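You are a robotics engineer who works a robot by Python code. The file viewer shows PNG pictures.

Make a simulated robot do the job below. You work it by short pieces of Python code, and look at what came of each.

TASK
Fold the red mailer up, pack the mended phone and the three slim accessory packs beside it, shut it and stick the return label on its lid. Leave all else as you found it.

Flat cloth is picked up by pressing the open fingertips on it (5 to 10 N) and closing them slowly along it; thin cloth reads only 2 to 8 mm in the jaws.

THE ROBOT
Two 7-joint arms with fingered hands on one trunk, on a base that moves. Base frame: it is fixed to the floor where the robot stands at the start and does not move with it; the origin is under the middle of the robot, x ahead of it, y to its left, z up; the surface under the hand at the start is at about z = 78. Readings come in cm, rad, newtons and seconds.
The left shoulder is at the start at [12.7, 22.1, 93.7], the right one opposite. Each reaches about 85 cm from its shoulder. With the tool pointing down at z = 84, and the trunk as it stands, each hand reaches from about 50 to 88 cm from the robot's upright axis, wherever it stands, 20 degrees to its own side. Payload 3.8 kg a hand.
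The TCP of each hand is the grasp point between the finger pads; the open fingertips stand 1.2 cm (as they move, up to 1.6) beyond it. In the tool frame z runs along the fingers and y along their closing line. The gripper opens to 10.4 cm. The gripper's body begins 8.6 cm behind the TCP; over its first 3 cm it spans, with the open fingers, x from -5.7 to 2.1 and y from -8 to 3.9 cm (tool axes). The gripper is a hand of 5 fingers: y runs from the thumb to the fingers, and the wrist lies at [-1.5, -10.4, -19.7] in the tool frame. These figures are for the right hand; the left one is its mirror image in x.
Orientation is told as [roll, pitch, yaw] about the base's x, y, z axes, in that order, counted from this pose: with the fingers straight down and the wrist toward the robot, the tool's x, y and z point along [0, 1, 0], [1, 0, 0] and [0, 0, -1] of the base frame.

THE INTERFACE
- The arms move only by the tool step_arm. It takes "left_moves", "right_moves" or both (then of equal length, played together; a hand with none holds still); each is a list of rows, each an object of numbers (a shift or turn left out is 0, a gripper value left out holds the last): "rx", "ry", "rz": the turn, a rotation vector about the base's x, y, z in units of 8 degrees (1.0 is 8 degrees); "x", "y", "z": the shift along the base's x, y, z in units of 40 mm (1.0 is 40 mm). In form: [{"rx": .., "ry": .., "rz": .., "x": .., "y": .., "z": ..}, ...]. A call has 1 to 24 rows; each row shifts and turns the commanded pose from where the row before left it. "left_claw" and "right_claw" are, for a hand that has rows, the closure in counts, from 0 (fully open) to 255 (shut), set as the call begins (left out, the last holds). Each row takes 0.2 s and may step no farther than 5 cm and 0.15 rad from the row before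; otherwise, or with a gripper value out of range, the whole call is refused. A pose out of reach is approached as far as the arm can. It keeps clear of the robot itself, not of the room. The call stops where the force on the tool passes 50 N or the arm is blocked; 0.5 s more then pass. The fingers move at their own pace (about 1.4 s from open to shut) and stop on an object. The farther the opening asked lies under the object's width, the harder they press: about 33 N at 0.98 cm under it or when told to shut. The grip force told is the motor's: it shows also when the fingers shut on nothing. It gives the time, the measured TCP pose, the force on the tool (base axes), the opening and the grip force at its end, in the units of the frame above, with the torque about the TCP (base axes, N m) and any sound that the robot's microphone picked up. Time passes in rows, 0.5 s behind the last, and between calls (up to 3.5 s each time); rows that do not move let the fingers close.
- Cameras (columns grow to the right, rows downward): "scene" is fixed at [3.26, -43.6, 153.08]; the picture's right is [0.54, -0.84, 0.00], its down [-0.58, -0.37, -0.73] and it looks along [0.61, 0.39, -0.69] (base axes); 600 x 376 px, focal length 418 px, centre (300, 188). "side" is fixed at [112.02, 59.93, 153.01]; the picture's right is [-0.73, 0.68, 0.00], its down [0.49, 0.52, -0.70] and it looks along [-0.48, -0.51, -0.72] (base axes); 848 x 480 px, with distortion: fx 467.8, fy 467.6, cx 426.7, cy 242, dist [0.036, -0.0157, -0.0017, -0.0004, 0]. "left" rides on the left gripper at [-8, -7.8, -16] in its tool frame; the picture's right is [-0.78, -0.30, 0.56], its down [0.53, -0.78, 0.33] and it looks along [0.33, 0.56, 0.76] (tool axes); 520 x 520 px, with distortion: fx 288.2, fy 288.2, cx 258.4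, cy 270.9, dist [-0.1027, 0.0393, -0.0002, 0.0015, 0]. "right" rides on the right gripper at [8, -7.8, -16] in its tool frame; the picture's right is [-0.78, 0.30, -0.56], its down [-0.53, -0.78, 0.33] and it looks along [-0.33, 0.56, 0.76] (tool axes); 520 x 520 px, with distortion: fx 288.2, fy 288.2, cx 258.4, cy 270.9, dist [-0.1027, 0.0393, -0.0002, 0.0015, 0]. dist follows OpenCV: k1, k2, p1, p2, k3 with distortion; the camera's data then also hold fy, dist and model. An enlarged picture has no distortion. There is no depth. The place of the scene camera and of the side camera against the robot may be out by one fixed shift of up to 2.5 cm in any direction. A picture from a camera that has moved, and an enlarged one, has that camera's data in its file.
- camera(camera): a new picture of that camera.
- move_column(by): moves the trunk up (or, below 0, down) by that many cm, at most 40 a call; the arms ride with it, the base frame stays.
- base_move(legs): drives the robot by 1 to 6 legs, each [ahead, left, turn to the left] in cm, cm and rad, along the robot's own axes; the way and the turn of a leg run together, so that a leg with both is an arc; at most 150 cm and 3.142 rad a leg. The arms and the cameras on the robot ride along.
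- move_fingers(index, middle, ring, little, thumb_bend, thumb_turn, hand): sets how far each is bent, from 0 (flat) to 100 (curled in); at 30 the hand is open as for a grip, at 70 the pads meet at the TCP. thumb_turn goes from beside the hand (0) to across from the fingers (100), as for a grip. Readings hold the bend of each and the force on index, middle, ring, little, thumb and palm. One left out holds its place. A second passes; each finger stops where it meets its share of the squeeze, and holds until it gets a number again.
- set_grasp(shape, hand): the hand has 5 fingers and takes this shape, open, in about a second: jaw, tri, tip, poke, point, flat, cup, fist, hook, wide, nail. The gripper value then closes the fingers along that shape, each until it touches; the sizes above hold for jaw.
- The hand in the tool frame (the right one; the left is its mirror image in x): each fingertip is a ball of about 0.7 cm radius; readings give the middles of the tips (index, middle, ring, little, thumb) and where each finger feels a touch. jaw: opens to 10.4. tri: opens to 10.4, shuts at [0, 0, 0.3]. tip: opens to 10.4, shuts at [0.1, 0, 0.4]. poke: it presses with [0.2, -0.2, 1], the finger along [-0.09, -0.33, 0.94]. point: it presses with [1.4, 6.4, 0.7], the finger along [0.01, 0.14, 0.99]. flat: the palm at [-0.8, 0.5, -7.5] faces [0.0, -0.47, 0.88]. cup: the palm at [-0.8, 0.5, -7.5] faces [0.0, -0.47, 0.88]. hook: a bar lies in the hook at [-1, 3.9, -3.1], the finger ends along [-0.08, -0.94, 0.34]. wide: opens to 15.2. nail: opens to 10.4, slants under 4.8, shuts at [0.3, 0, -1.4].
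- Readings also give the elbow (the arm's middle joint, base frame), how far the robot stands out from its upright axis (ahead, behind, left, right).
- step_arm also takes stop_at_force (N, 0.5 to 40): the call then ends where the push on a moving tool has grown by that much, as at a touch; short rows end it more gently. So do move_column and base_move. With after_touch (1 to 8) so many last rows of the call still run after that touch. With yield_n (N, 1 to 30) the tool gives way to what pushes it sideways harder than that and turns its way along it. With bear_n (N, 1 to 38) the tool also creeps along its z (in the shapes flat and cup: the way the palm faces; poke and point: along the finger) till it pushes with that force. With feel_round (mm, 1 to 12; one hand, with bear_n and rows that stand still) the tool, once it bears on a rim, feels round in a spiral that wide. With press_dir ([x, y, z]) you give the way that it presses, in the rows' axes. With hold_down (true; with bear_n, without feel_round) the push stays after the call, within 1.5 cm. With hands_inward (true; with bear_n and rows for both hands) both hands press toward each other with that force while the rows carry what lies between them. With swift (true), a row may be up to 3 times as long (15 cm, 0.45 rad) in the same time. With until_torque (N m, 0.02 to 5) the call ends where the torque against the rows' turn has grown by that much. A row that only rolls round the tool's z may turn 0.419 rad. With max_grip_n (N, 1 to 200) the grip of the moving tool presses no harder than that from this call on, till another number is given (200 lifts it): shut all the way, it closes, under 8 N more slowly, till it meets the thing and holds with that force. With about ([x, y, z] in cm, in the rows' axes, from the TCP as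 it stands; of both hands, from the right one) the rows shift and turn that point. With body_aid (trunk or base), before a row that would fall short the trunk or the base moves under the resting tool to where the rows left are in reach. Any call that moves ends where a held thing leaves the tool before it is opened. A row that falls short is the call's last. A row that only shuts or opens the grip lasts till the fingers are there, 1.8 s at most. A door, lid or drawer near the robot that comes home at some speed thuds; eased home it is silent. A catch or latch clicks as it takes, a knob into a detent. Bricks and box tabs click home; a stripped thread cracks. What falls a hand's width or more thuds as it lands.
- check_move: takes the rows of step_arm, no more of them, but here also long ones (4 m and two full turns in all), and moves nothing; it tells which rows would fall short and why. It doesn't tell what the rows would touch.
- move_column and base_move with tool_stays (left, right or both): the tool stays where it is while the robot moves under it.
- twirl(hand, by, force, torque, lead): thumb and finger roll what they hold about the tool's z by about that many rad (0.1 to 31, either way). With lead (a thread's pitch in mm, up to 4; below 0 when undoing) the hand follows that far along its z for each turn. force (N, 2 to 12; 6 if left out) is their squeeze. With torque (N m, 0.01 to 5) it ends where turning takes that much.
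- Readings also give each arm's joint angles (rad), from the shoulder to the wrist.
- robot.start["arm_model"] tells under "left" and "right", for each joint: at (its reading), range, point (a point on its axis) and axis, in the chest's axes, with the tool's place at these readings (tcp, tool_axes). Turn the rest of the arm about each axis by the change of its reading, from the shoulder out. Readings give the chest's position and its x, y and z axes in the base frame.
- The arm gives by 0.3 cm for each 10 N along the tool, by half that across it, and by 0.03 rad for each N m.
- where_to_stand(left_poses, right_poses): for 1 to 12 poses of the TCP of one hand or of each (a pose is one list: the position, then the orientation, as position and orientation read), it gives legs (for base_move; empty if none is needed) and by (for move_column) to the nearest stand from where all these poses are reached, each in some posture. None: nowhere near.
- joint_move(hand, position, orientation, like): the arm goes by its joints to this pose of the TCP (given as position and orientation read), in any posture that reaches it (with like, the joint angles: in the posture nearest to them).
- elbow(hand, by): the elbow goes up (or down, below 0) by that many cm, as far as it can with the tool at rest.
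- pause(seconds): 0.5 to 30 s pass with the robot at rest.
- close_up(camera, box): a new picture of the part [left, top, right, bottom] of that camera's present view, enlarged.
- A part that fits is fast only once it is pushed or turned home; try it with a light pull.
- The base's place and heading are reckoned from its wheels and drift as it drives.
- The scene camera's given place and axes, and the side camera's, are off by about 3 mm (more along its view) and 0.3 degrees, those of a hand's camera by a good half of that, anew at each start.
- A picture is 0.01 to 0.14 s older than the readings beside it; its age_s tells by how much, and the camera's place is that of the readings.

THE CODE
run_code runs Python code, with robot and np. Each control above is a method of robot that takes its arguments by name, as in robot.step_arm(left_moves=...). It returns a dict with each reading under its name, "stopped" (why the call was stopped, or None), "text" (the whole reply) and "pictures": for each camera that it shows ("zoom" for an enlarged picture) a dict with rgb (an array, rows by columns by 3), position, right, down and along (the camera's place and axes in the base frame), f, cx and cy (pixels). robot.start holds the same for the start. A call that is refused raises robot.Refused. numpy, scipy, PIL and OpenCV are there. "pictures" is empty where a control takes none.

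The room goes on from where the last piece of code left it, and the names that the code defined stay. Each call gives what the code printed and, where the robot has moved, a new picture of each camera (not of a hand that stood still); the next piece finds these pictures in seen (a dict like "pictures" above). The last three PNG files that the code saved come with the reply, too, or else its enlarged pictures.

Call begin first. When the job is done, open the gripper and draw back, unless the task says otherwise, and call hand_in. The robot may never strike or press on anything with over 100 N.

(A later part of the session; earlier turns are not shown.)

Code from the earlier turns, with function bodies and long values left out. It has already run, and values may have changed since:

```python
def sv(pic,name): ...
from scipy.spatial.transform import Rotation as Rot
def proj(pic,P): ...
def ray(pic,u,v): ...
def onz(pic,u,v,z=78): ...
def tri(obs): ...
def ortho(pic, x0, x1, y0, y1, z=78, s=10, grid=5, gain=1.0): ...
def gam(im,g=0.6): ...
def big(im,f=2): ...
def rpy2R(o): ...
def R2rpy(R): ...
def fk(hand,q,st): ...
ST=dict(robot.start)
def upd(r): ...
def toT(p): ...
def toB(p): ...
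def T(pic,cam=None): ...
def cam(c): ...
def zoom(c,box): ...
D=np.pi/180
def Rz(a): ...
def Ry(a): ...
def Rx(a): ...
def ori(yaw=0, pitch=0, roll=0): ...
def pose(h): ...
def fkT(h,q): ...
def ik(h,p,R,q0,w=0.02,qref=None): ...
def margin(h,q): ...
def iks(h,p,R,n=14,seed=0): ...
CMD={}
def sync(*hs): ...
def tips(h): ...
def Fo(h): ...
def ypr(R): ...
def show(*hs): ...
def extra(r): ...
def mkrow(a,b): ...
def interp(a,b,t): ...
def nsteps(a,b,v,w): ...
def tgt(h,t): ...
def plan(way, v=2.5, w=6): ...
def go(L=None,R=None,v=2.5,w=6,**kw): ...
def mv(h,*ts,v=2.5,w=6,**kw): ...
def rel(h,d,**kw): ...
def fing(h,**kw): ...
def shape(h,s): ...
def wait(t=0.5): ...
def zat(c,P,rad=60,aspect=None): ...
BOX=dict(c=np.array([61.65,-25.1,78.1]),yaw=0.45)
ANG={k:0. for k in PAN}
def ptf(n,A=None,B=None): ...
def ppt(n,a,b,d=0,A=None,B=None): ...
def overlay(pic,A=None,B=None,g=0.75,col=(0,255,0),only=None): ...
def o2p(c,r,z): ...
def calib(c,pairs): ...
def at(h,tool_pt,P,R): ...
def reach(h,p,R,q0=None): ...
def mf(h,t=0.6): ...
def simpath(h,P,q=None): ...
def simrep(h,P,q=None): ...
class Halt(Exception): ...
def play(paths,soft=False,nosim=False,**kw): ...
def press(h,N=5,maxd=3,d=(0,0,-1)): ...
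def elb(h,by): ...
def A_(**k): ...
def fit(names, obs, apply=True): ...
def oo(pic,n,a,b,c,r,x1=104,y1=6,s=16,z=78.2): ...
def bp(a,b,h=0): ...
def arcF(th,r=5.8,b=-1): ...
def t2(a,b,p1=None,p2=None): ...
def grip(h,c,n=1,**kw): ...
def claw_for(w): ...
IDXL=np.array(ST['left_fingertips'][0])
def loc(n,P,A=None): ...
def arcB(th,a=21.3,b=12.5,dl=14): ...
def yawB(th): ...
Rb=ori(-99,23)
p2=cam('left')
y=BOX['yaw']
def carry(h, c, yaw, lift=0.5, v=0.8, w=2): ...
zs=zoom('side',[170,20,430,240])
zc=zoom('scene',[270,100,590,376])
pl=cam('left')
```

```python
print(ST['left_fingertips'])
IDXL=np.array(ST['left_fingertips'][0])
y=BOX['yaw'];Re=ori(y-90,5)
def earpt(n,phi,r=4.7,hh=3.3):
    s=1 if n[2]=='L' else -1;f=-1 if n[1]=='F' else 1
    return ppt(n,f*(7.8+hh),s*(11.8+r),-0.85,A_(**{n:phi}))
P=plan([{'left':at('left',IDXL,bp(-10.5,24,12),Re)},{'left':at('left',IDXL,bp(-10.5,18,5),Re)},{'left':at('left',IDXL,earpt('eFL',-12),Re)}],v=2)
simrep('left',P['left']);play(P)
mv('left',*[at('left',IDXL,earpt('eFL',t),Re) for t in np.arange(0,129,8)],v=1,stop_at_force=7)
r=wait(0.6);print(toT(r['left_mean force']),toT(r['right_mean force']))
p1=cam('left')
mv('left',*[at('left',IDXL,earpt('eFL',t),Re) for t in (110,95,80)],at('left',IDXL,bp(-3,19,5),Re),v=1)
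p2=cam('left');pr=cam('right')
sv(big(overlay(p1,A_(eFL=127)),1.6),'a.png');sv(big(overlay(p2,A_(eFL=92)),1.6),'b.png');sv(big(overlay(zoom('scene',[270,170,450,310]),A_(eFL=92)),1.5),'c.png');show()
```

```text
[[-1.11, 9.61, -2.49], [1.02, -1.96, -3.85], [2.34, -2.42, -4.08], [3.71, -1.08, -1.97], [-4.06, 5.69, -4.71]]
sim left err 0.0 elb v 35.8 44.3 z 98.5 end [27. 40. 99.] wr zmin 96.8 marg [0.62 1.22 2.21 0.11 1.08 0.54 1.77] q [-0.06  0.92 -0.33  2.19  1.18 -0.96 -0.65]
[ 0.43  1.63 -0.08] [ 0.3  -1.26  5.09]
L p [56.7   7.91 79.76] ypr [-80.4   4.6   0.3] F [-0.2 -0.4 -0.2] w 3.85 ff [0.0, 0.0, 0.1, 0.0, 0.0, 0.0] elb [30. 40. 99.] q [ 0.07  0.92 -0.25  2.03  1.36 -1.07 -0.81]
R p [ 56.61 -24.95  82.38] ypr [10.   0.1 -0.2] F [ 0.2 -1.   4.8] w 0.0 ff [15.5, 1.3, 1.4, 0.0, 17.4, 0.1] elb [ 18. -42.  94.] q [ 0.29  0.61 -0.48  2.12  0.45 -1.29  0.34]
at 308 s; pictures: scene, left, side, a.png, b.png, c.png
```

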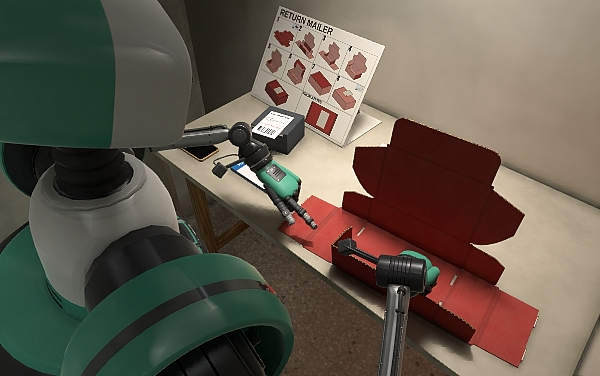

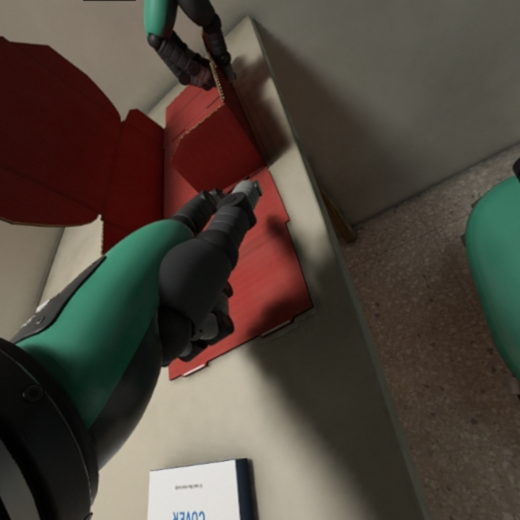

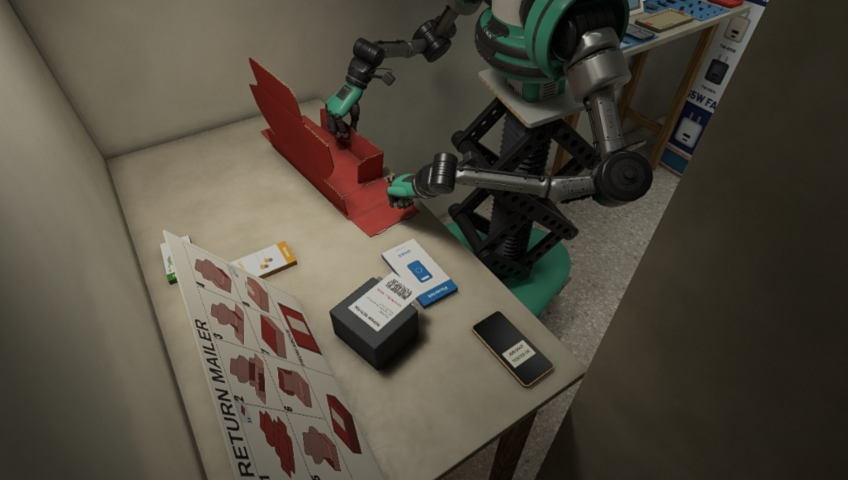

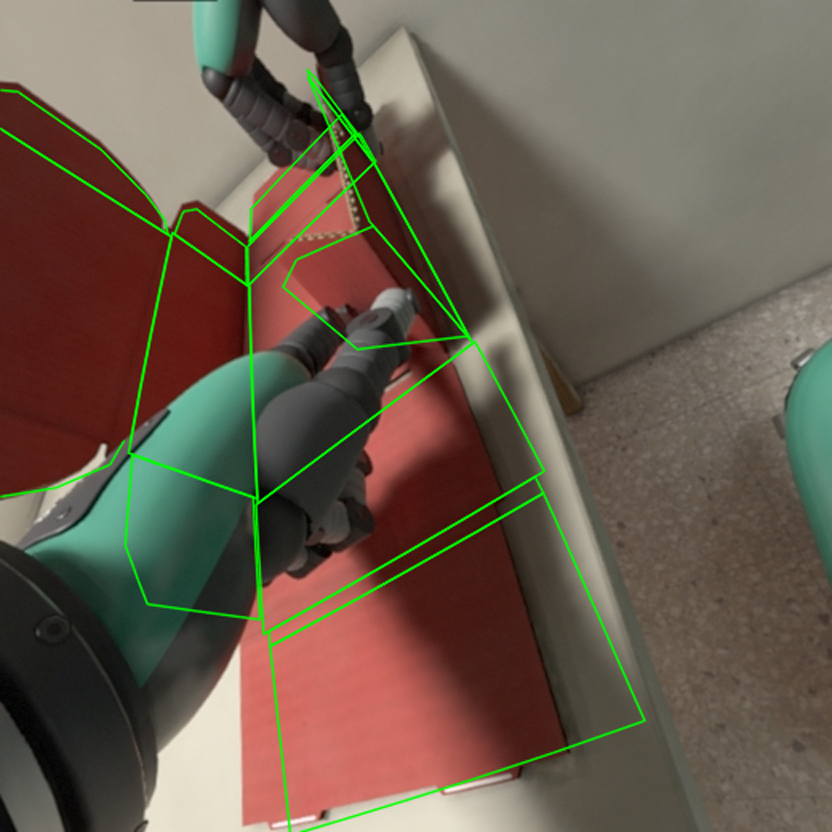

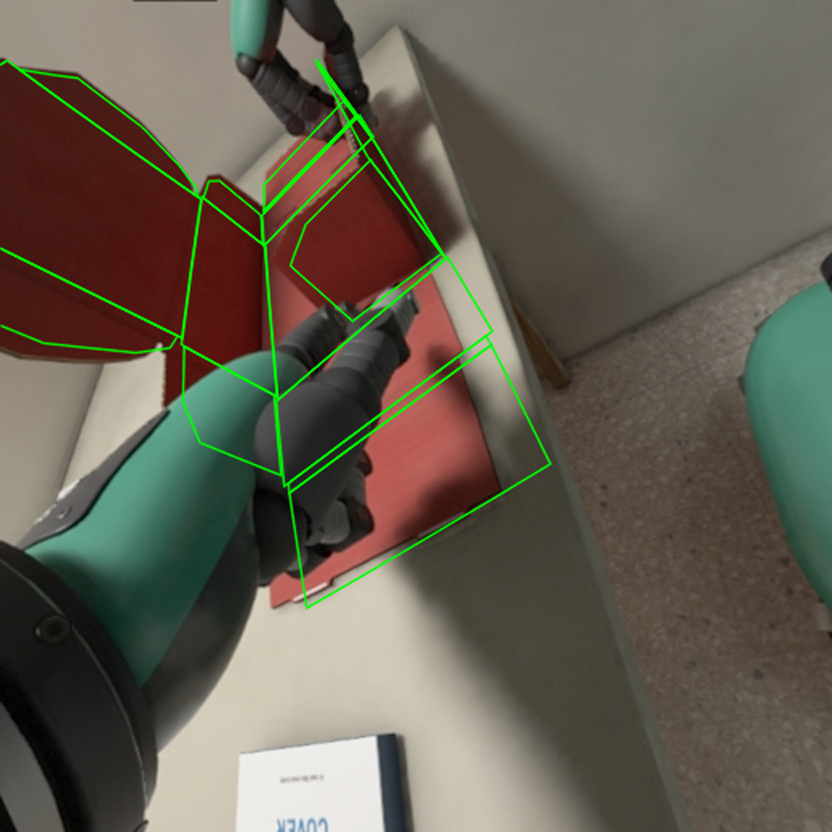

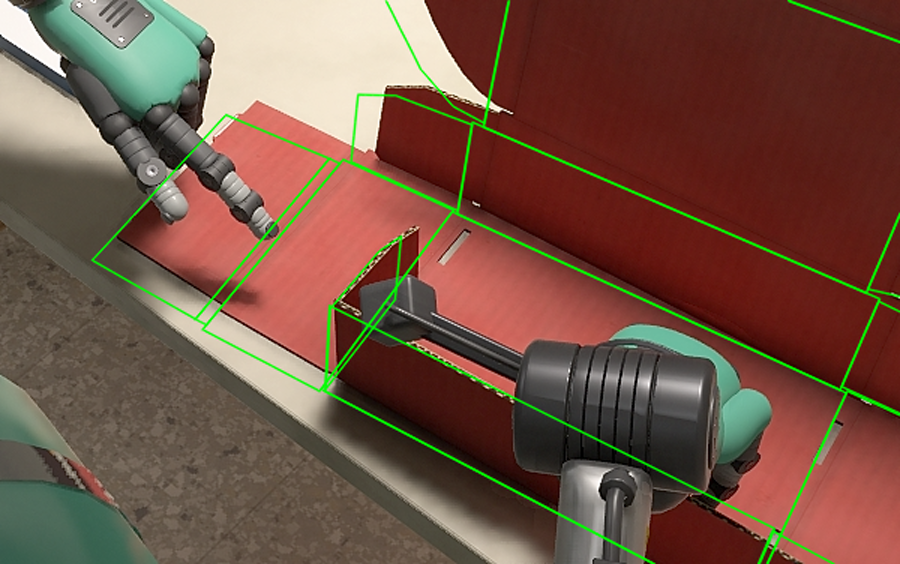

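```python
zc=zoom('scene',[270,170,450,310]);zs=zoom('side',[280,120,430,240])
ANG['eFL']=90;k=1/1.6;j=1/1.5
fit(['u','v','yaw','F','eFL','B'],[(zc,'IL',7.25,28.05,256*j,101*j),(zc,'IL',-7.25,28.05,117*j,240*j),(zc,'F',-15.55,11.85,333*j,307*j),(zc,'eFL',-13.8,19.15,416*j,228*j),(zc,'eBL',13.8,19.15,386*j,88*j),(zc,'B',15.5,11.75,505*j,113*j),(p2,'IL',-7.25,28.05,500*k,487*k),(p2,'IL',7.25,28.05,272*k,608*k),(p2,'eFL',-13.8,19.15,272*k,262*k),(zc,'base',7.8,-12.1,868*j,402*j)])
sv(overlay(zs),'a.png');sv(big(overlay(p2),1.6),'b.png');sv(big(overlay(zc),1.5),'c.png')
```

```text
{'u': 64.24, 'v': -20.03, 'yaw': 6.8, 'F': 81.38, 'eFL': 91.74, 'B': 87.45} res [0.13 0.14 0.3  0.21 0.3  0.27 0.12 0.35 0.25 0.17]
at 308 s; pictures: a.png, b.png, c.png
```

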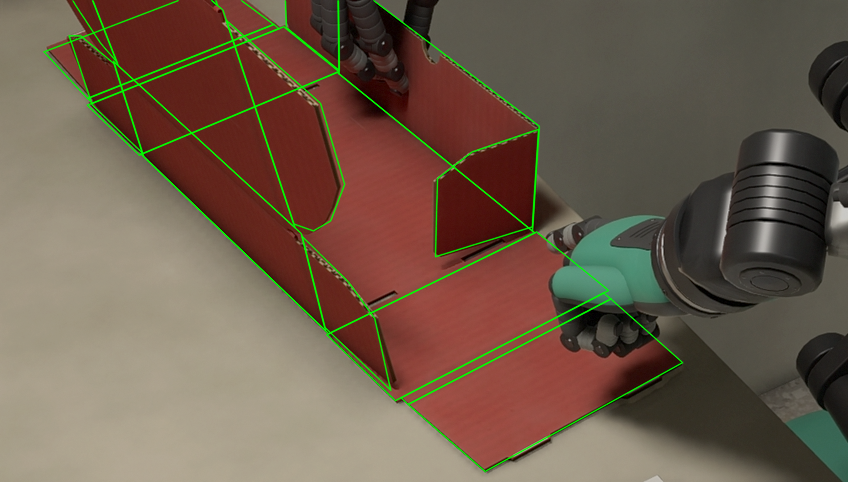

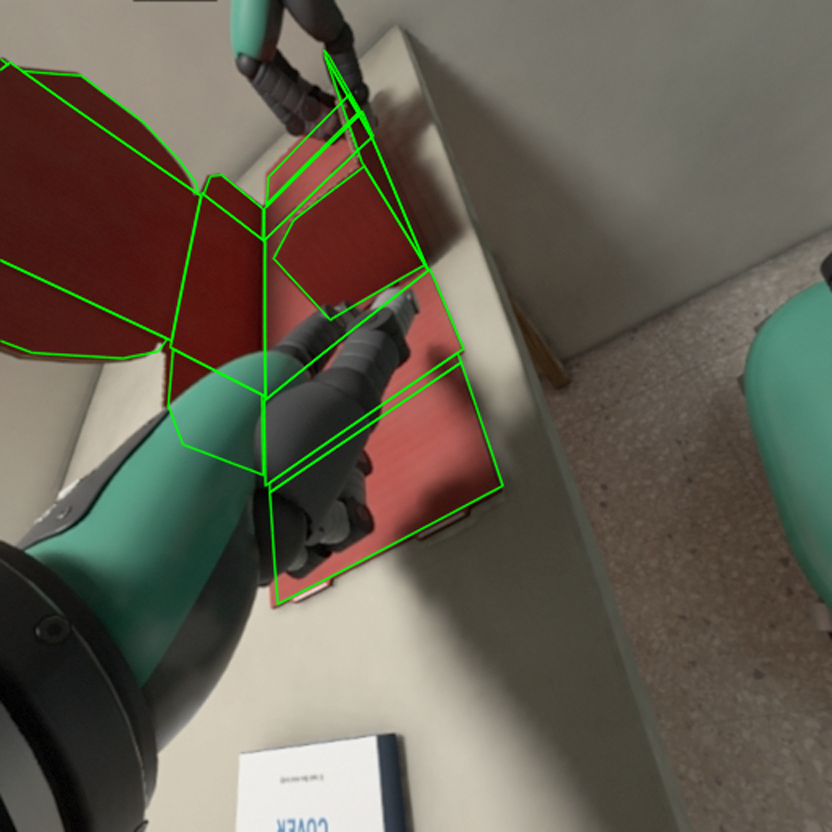

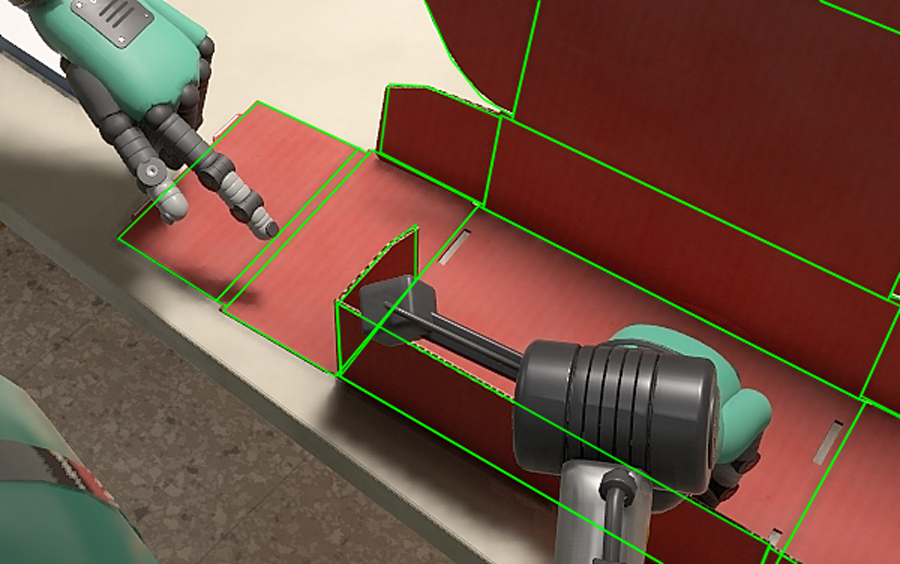

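```python
y=BOX['yaw'];Re=ori(y-90,5)
P=plan([{'left':at('left',IDXL,bp(-3,23,6),Re)},{'left':at('left',IDXL,bp(9.6,23,5),Re)},{'left':at('left',IDXL,earpt('eBL',-10),Re)}],v=2)
simrep('left',P['left']);play(P,stop_at_force=6)
mv('left',*[at('left',IDXL,earpt('eBL',t),Re) for t in np.arange(0,89,8)],v=1,stop_at_force=7)
r=wait(0.6);print(toT(r['left_mean force']),toT(r['right_mean force']))
zc=zoom('scene',[270,170,450,310]);p1=cam('left')
sv(big(overlay(p1,A_(eBL=88)),1.6),'a.png');sv(big(overlay(zc,A_(eBL=88)),1.5),'c.png');show()
```

```text
sim left err 0.0 elb v 30.3 40.8 z 97.4 end [41. 30. 97.] wr zmin 96.7 marg [1.22 1.01 2.09 0.51 1.34 0.68 1.81] q [ 0.66  0.61 -0.47  1.31  1.39 -1.26 -1.13]
[-0.19  0.83 -0.25] [-0.49 -0.77  4.94]
L p [66.1   2.13 78.26] ypr [-83.5   5.    0.3] F [ 0.2  0.7 -0.1] w 3.85 ff [1.0, 0.1, 0.1, 0.0, 0.0, 0.0] elb [38. 31. 96.] q [ 0.51  0.64 -0.48  1.6   1.29 -1.2  -0.93]
R p [ 56.59 -24.95  82.38] ypr [10.1  0.1 -0.2] F [-0.4 -1.6  4. ] w 0.0 ff [14.2, 1.4, 1.9, 0.1, 17.3, 0.0] elb [ 18. -42.  94.] q [ 0.29  0.61 -0.48  2.12  0.45 -1.29  0.34]
at 323 s; pictures: scene, left, side, a.png, c.png
```

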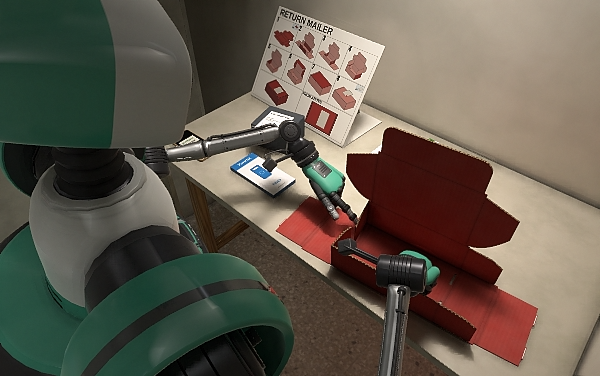

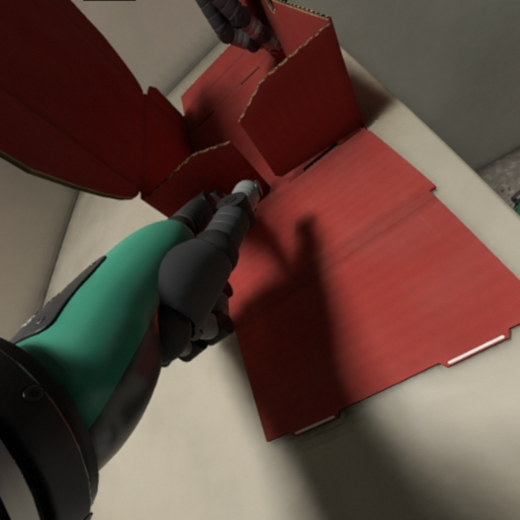

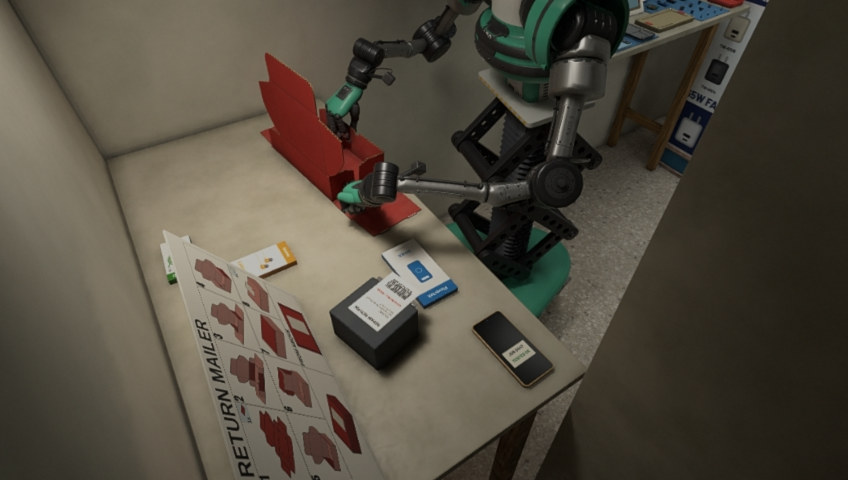

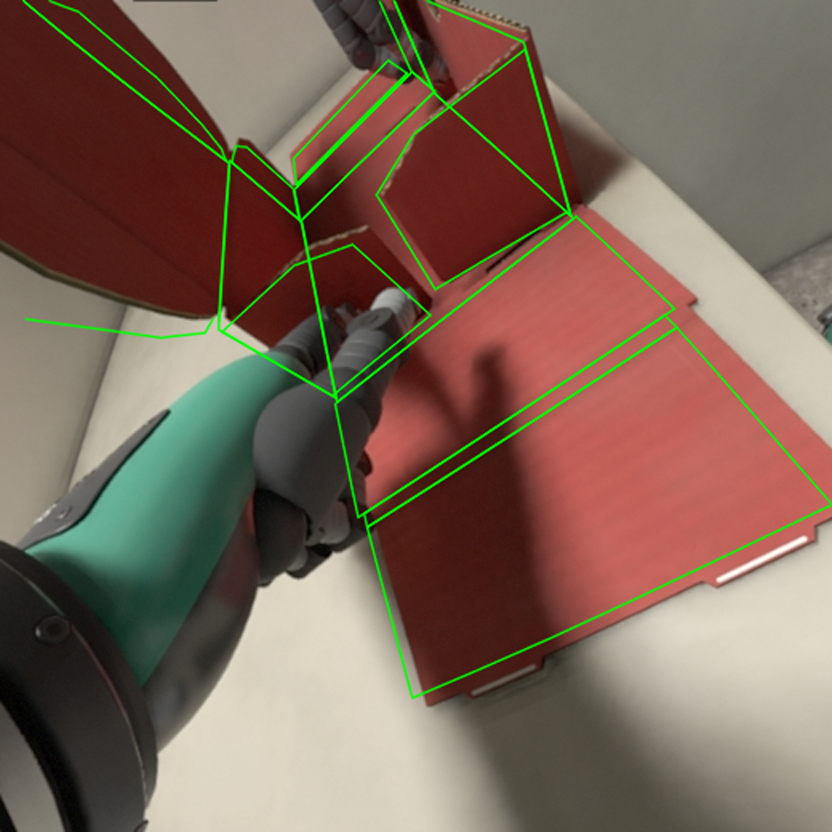

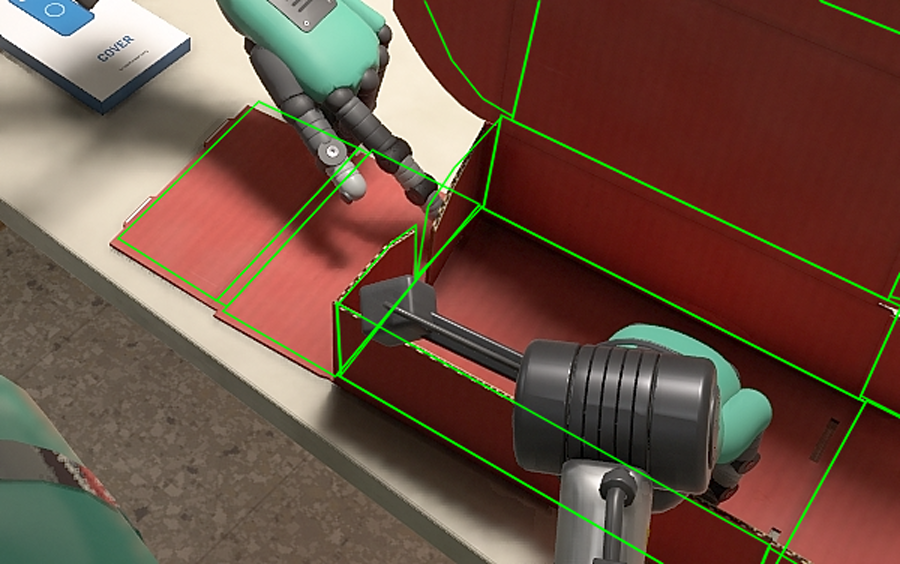

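```python
BOX['c']+=np.array([-0.3,0.1,0]);BOX['yaw']+=0.6
mv('left',*[at('left',IDXL,earpt('eBL',t),Re) for t in (96,104,112,120,125,129)],v=1,stop_at_force=7)
r=wait(0.6);print(toT(r['left_mean force']),toT(r['right_mean force']))
mv('left',*[at('left',IDXL,earpt('eBL',t),Re) for t in (110,95,80)],at('left',IDXL,bp(3,19,6),Re),at('left',IDXL,bp(-2,27,12),Re),v=1.2)
zc=zoom('scene',[270,170,450,310]);p1=cam('left');zs=zoom('side',[280,120,430,240])
ANG['eBL']=92
sv(big(overlay(p1),1.6),'a.png');sv(overlay(zs),'b.png');sv(big(overlay(zc),1.5),'c.png');show()
```

```text
[-0.14  1.16 -0.01] [-0.35 -0.66  4.59]
L p [58.56 15.72 86.69] ypr [-83.4   5.    0.6] F [ 0.3 -1.2 -0.7] w 3.86 ff [0.1, 0.0, 0.0, 0.0, 0.0, 0.0] elb [ 29.  43. 103.] q [-0.03  1.08  0.05  2.    1.67 -1.22 -0.97]
R p [ 56.59 -24.95  82.37] ypr [10.1  0.1 -0.2] F [ 0.1 -0.7  5.1] w 0.0 ff [14.4, 1.3, 1.8, 0.1, 17.3, 0.1] elb [ 18. -42.  94.] q [ 0.29  0.61 -0.48  2.12  0.45 -1.29  0.34]
at 330 s; pictures: scene, left, side, a.png, b.png, c.png
```

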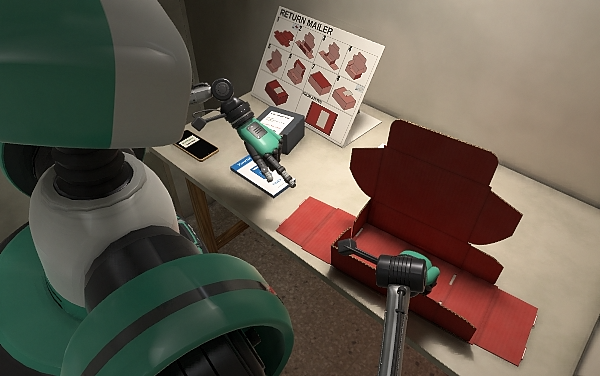

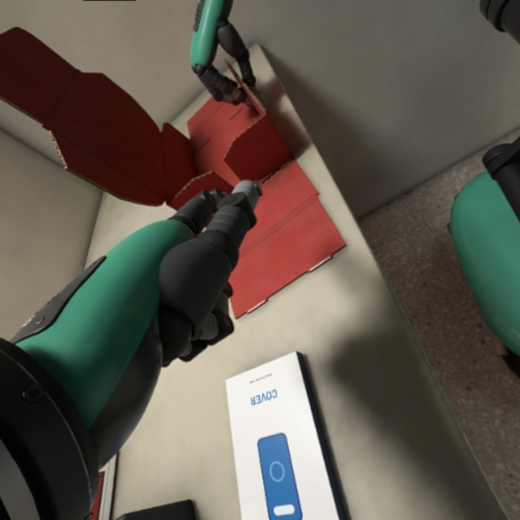

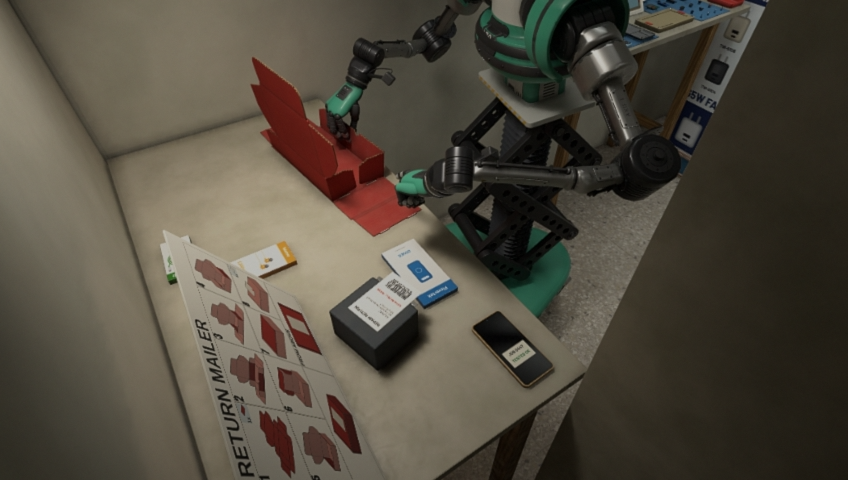

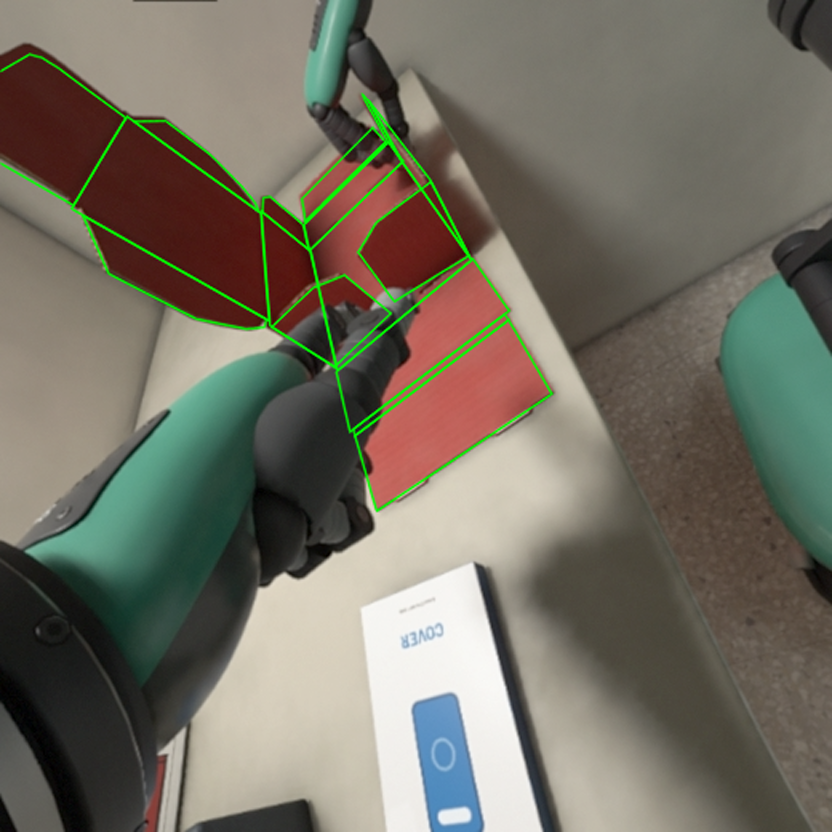

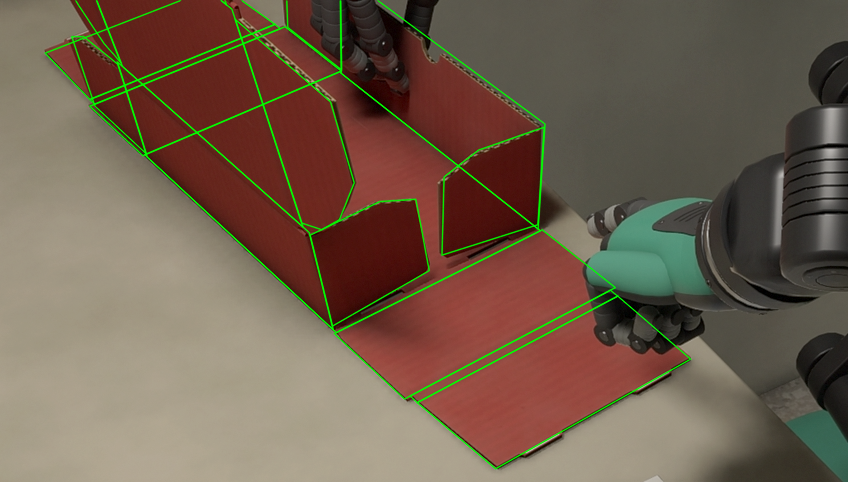

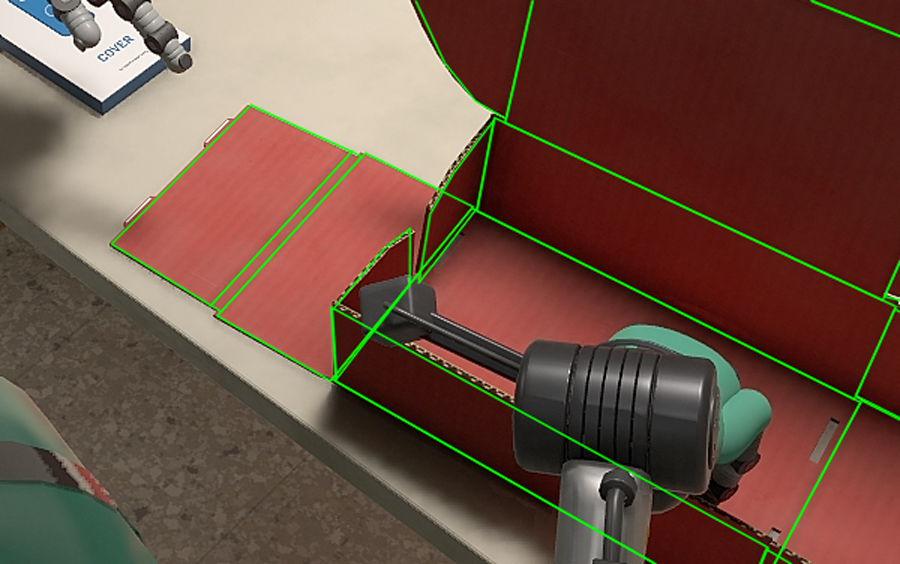

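```python
shape('left','flat');wait(1.2);print(ST['left_fingertips'])
MIDL=np.array(ST['left_fingertips'][1])
y=BOX['yaw'];Rs=ori(y-90,15)
ANG['F']=83
PIN0=CMD['right']
ax=Rz(y)@np.array([1,0,0.])
Rr=Rot.from_rotvec(ax*6*D).as_matrix()
p,R=PIN0
mv('right',(p+[0,0,2.6]+ax*0.6,Rr@R),v=0.5,w=1.5)
P=plan([{'left':at('left',MIDL,bp(-1.5,30,6),Rs)},{'left':at('left',MIDL,bp(-1.5,30,1.2),Rs)}],v=1.5)
simrep('left',P['left']);play(P,stop_at_force=4)
zc=zoom('scene',[230,150,450,310]);p1=cam('left');zs=zoom('side',[280,120,460,260])
sv(big(p1['rgb'],1.6),'a.png');sv(overlay(zs),'b.png');sv(big(zc['rgb'],1.5),'c.png');show()
```

```text
[[-1.2, 9.66, -2.55], [1.04, 10.56, -1.93], [3.29, 9.86, -2.41], [5.47, 7.44, -3.64], [-3.92, 5.73, -4.72]]
sim left err 0.0 elb v 40.4 43.2 z 98.3 end [24. 40. 98.] wr zmin 91.1 marg [0.87 1.25 2.37 0.53 1.07 0.8  1.54] q [-0.22  0.85  0.09  1.73  1.76 -1.17 -1.46]
L p [56.4  18.82 74.65] ypr [-83.   14.5   0.3] F [ 0.3 -0.2  0.2] w 9.6 ff [0.1, 0.0, 0.1, 0.1, 0.0, 0.0] elb [24. 40. 98.] q [-0.21  0.84  0.09  1.74  1.74 -1.17 -1.45]
R p [ 56.9  -24.72  84.48] ypr [10.1 -0.   6.1] F [ 0.1  0.1 -0.9] w 0.0 ff [12.3, 1.8, 1.5, 0.0, 16.0, 0.0] elb [ 19. -42.  94.] q [ 0.31  0.62 -0.41  2.11  0.61 -1.31  0.32]
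at 340 s; pictures: scene, right, left, side, a.png, b.png, c.png
```

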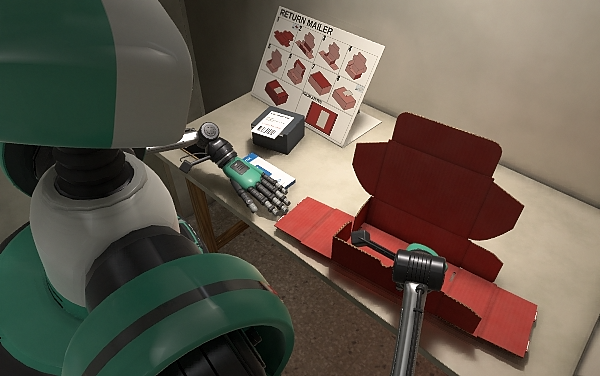

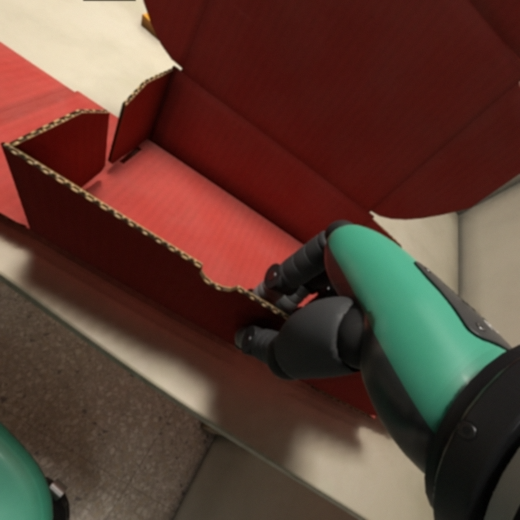

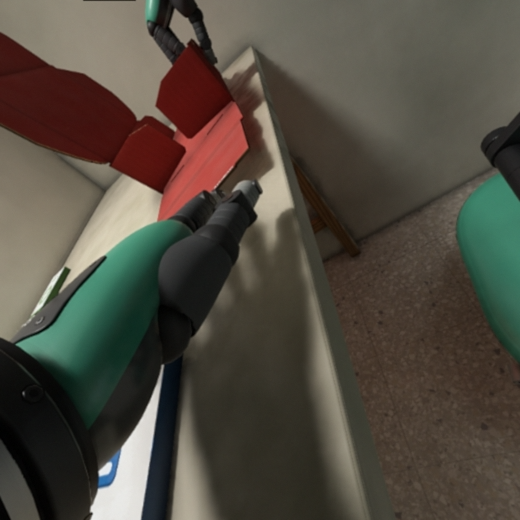

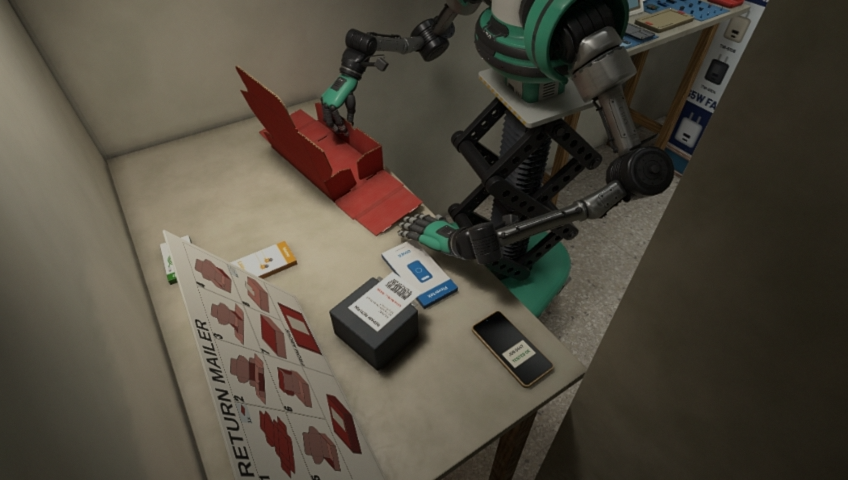

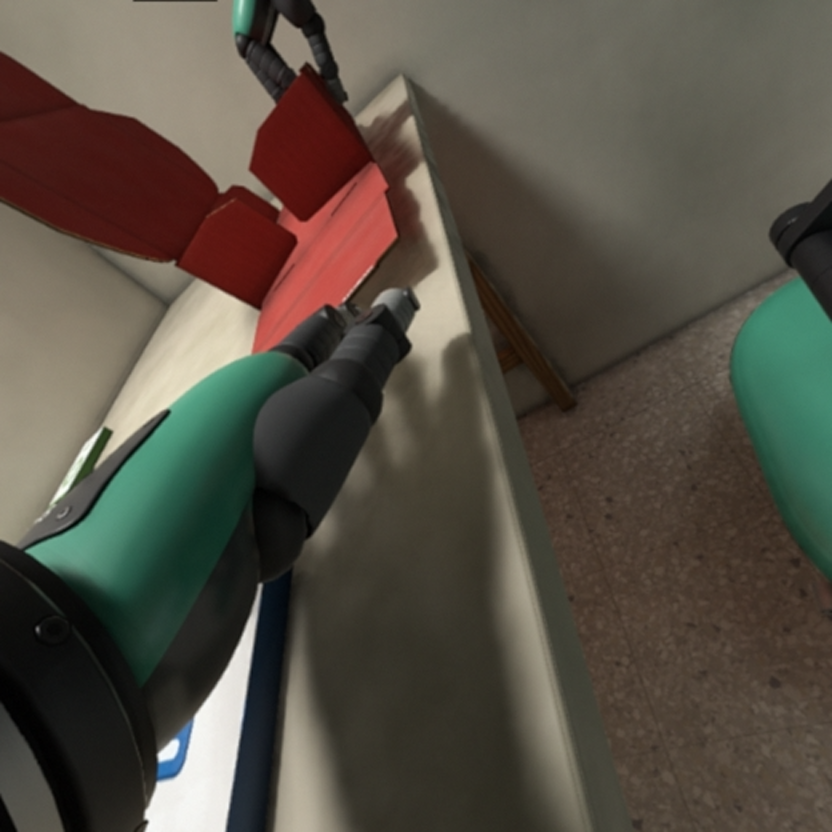

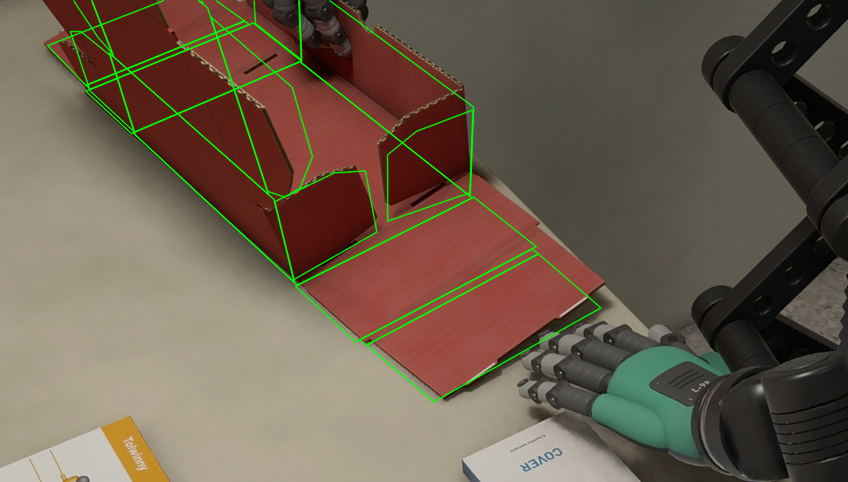

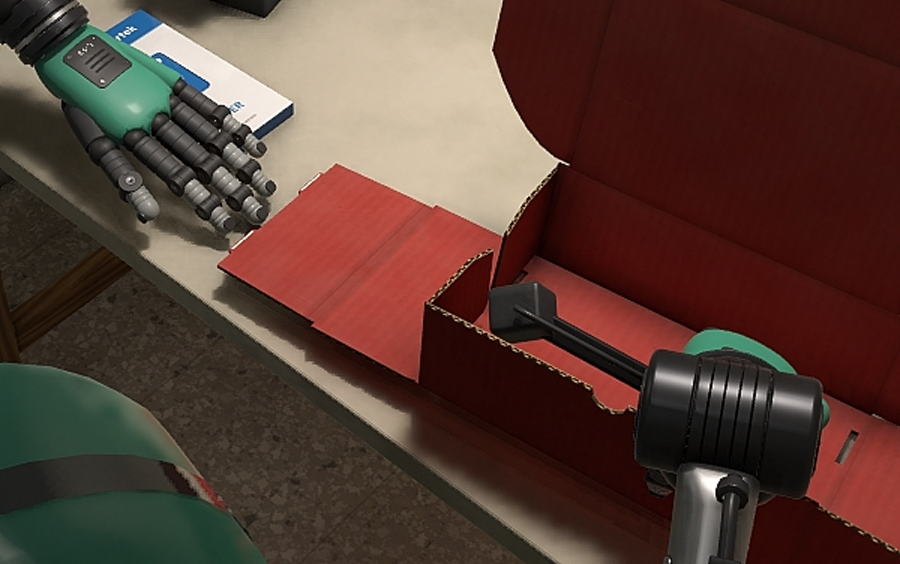

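```python
p,R=PIN0
by=Rz(y)@np.array([0,1,0.])
Rq=Rot.from_rotvec(by*9*D).as_matrix()
mv('right',(p+[0,0,5.6]+ax*2.0,Rq@R),v=0.6,w=2)
mv('left',at('left',MIDL,bp(-2.2,30,0.95),Rs),v=1,stop_at_force=4)
zs=zoom('side',[280,120,460,260]);sv(zs,'a.png')
mv('left',at('left',MIDL,bp(-2.2,24.6,0.95),Rs),v=0.8,stop_at_force=4)
zs=zoom('side',[280,120,460,260]);sv(zs,'b.png');sv(big(cam('left')['rgb'],1.6),'c.png');show()
```

```text
L p [56.49 13.26 74.38] ypr [-82.9  14.5   0.3] F [-0.5  0.8  0. ] w 9.6 ff [0.1, 0.0, 0.0, 0.3, 0.1, 0.1] elb [26. 39. 97.] q [-0.13  0.81 -0.04  1.8   1.64 -1.09 -1.33]
R p [ 58.47 -24.71  87.51] ypr [10.1 -9.2  0.5] F [-0.2 -0.  -0.1] w 0.0 ff [12.8, 1.2, 2.0, 0.1, 15.8, 0.1] elb [ 25. -41.  95.] q [ 0.57  0.53 -0.52  2.01  0.6  -1.6   0.33]
at 344 s; pictures: scene, right, left, side, a.png, b.png, c.png
```

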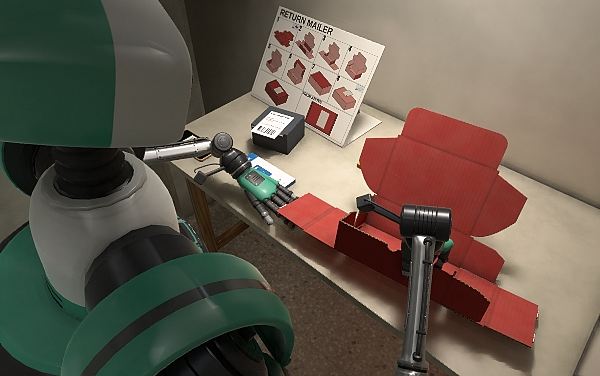

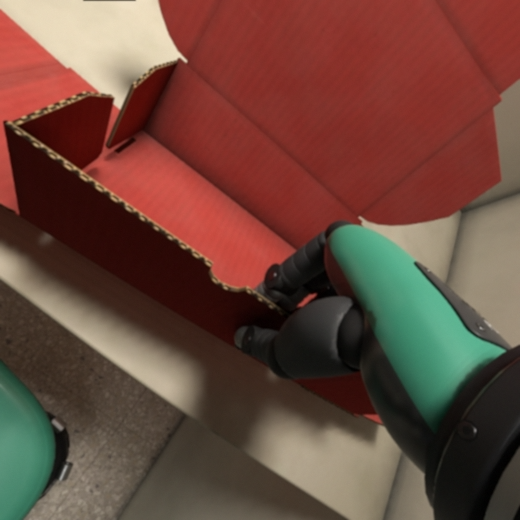

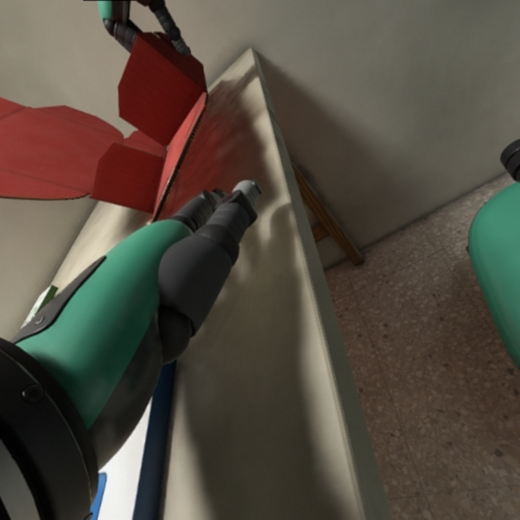

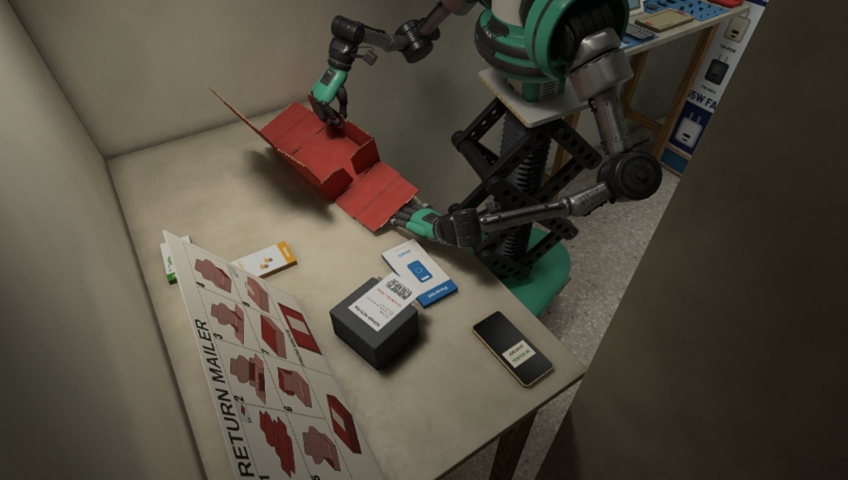

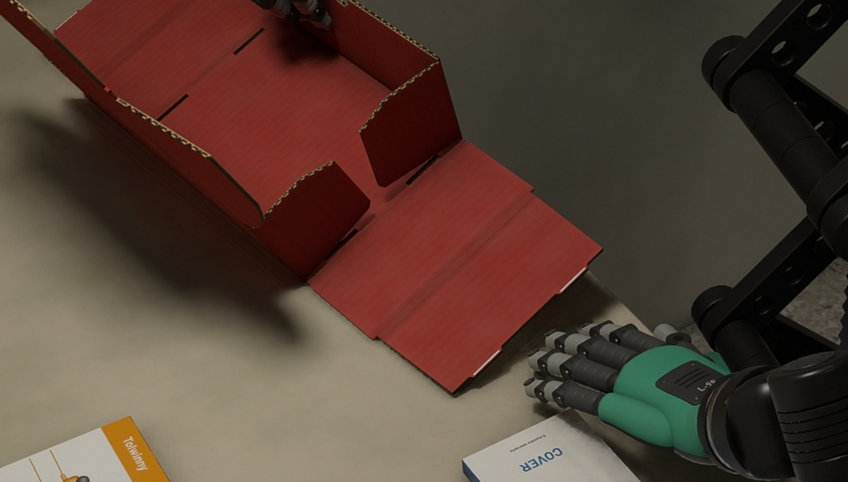

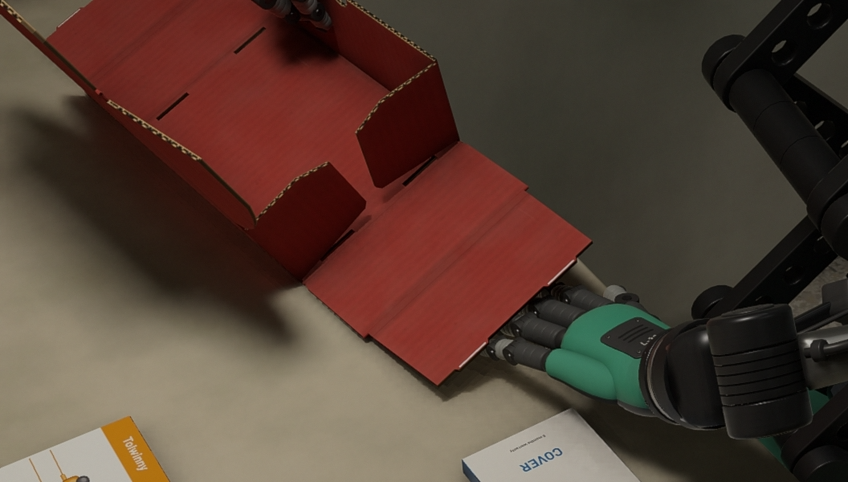

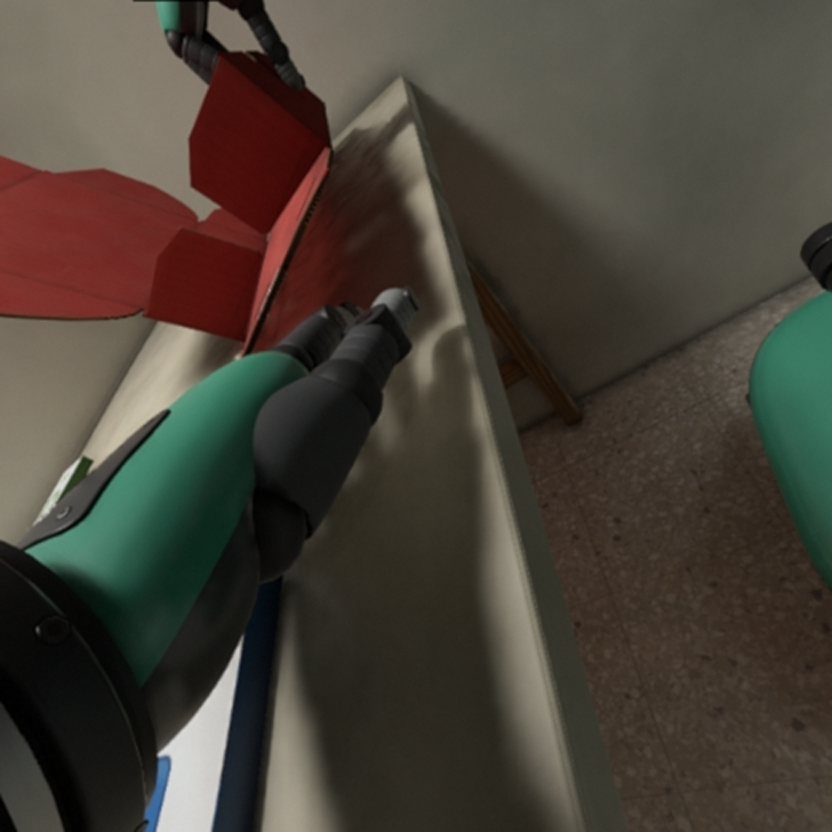

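```python
p,R=PIN0
mv('right',(p+[0,0,0.8]+ax*0.5,R),v=0.6,w=2)
press('right',9,maxd=1.5)
zc=zoom('scene',[230,150,450,310]);zs=zoom('side',[280,120,460,260]);pr=cam('right')
sv(overlay(zs),'b.png');sv(big(overlay(zc),1.5),'c.png');sv(big(overlay(pr),1.6),'a.png');show()
```

```text
press right 8.0 first touch [ 57.   -24.68  82.23] now [ 56.99 -24.72  82.19]
L p [56.39 13.39 74.46] ypr [-82.9  14.4   0.3] F [ 0.5  0.2 -0.1] w 9.6 ff [0.1, 0.6, 0.0, 0.1, 0.0, 0.0] elb [25. 39. 97.] q [-0.13  0.81 -0.04  1.8   1.64 -1.09 -1.33]
R p [ 56.99 -24.72  82.19] ypr [10.  -0.1  0.1] F [-0.4 -0.3  7.3] w 0.0 ff [13.4, 1.1, 2.2, 0.1, 16.5, 0.0] elb [ 18. -42.  94.] q [ 0.32  0.62 -0.5   2.1   0.47 -1.28  0.34]
at 351 s; pictures: scene, right, side, b.png, c.png, a.png
```

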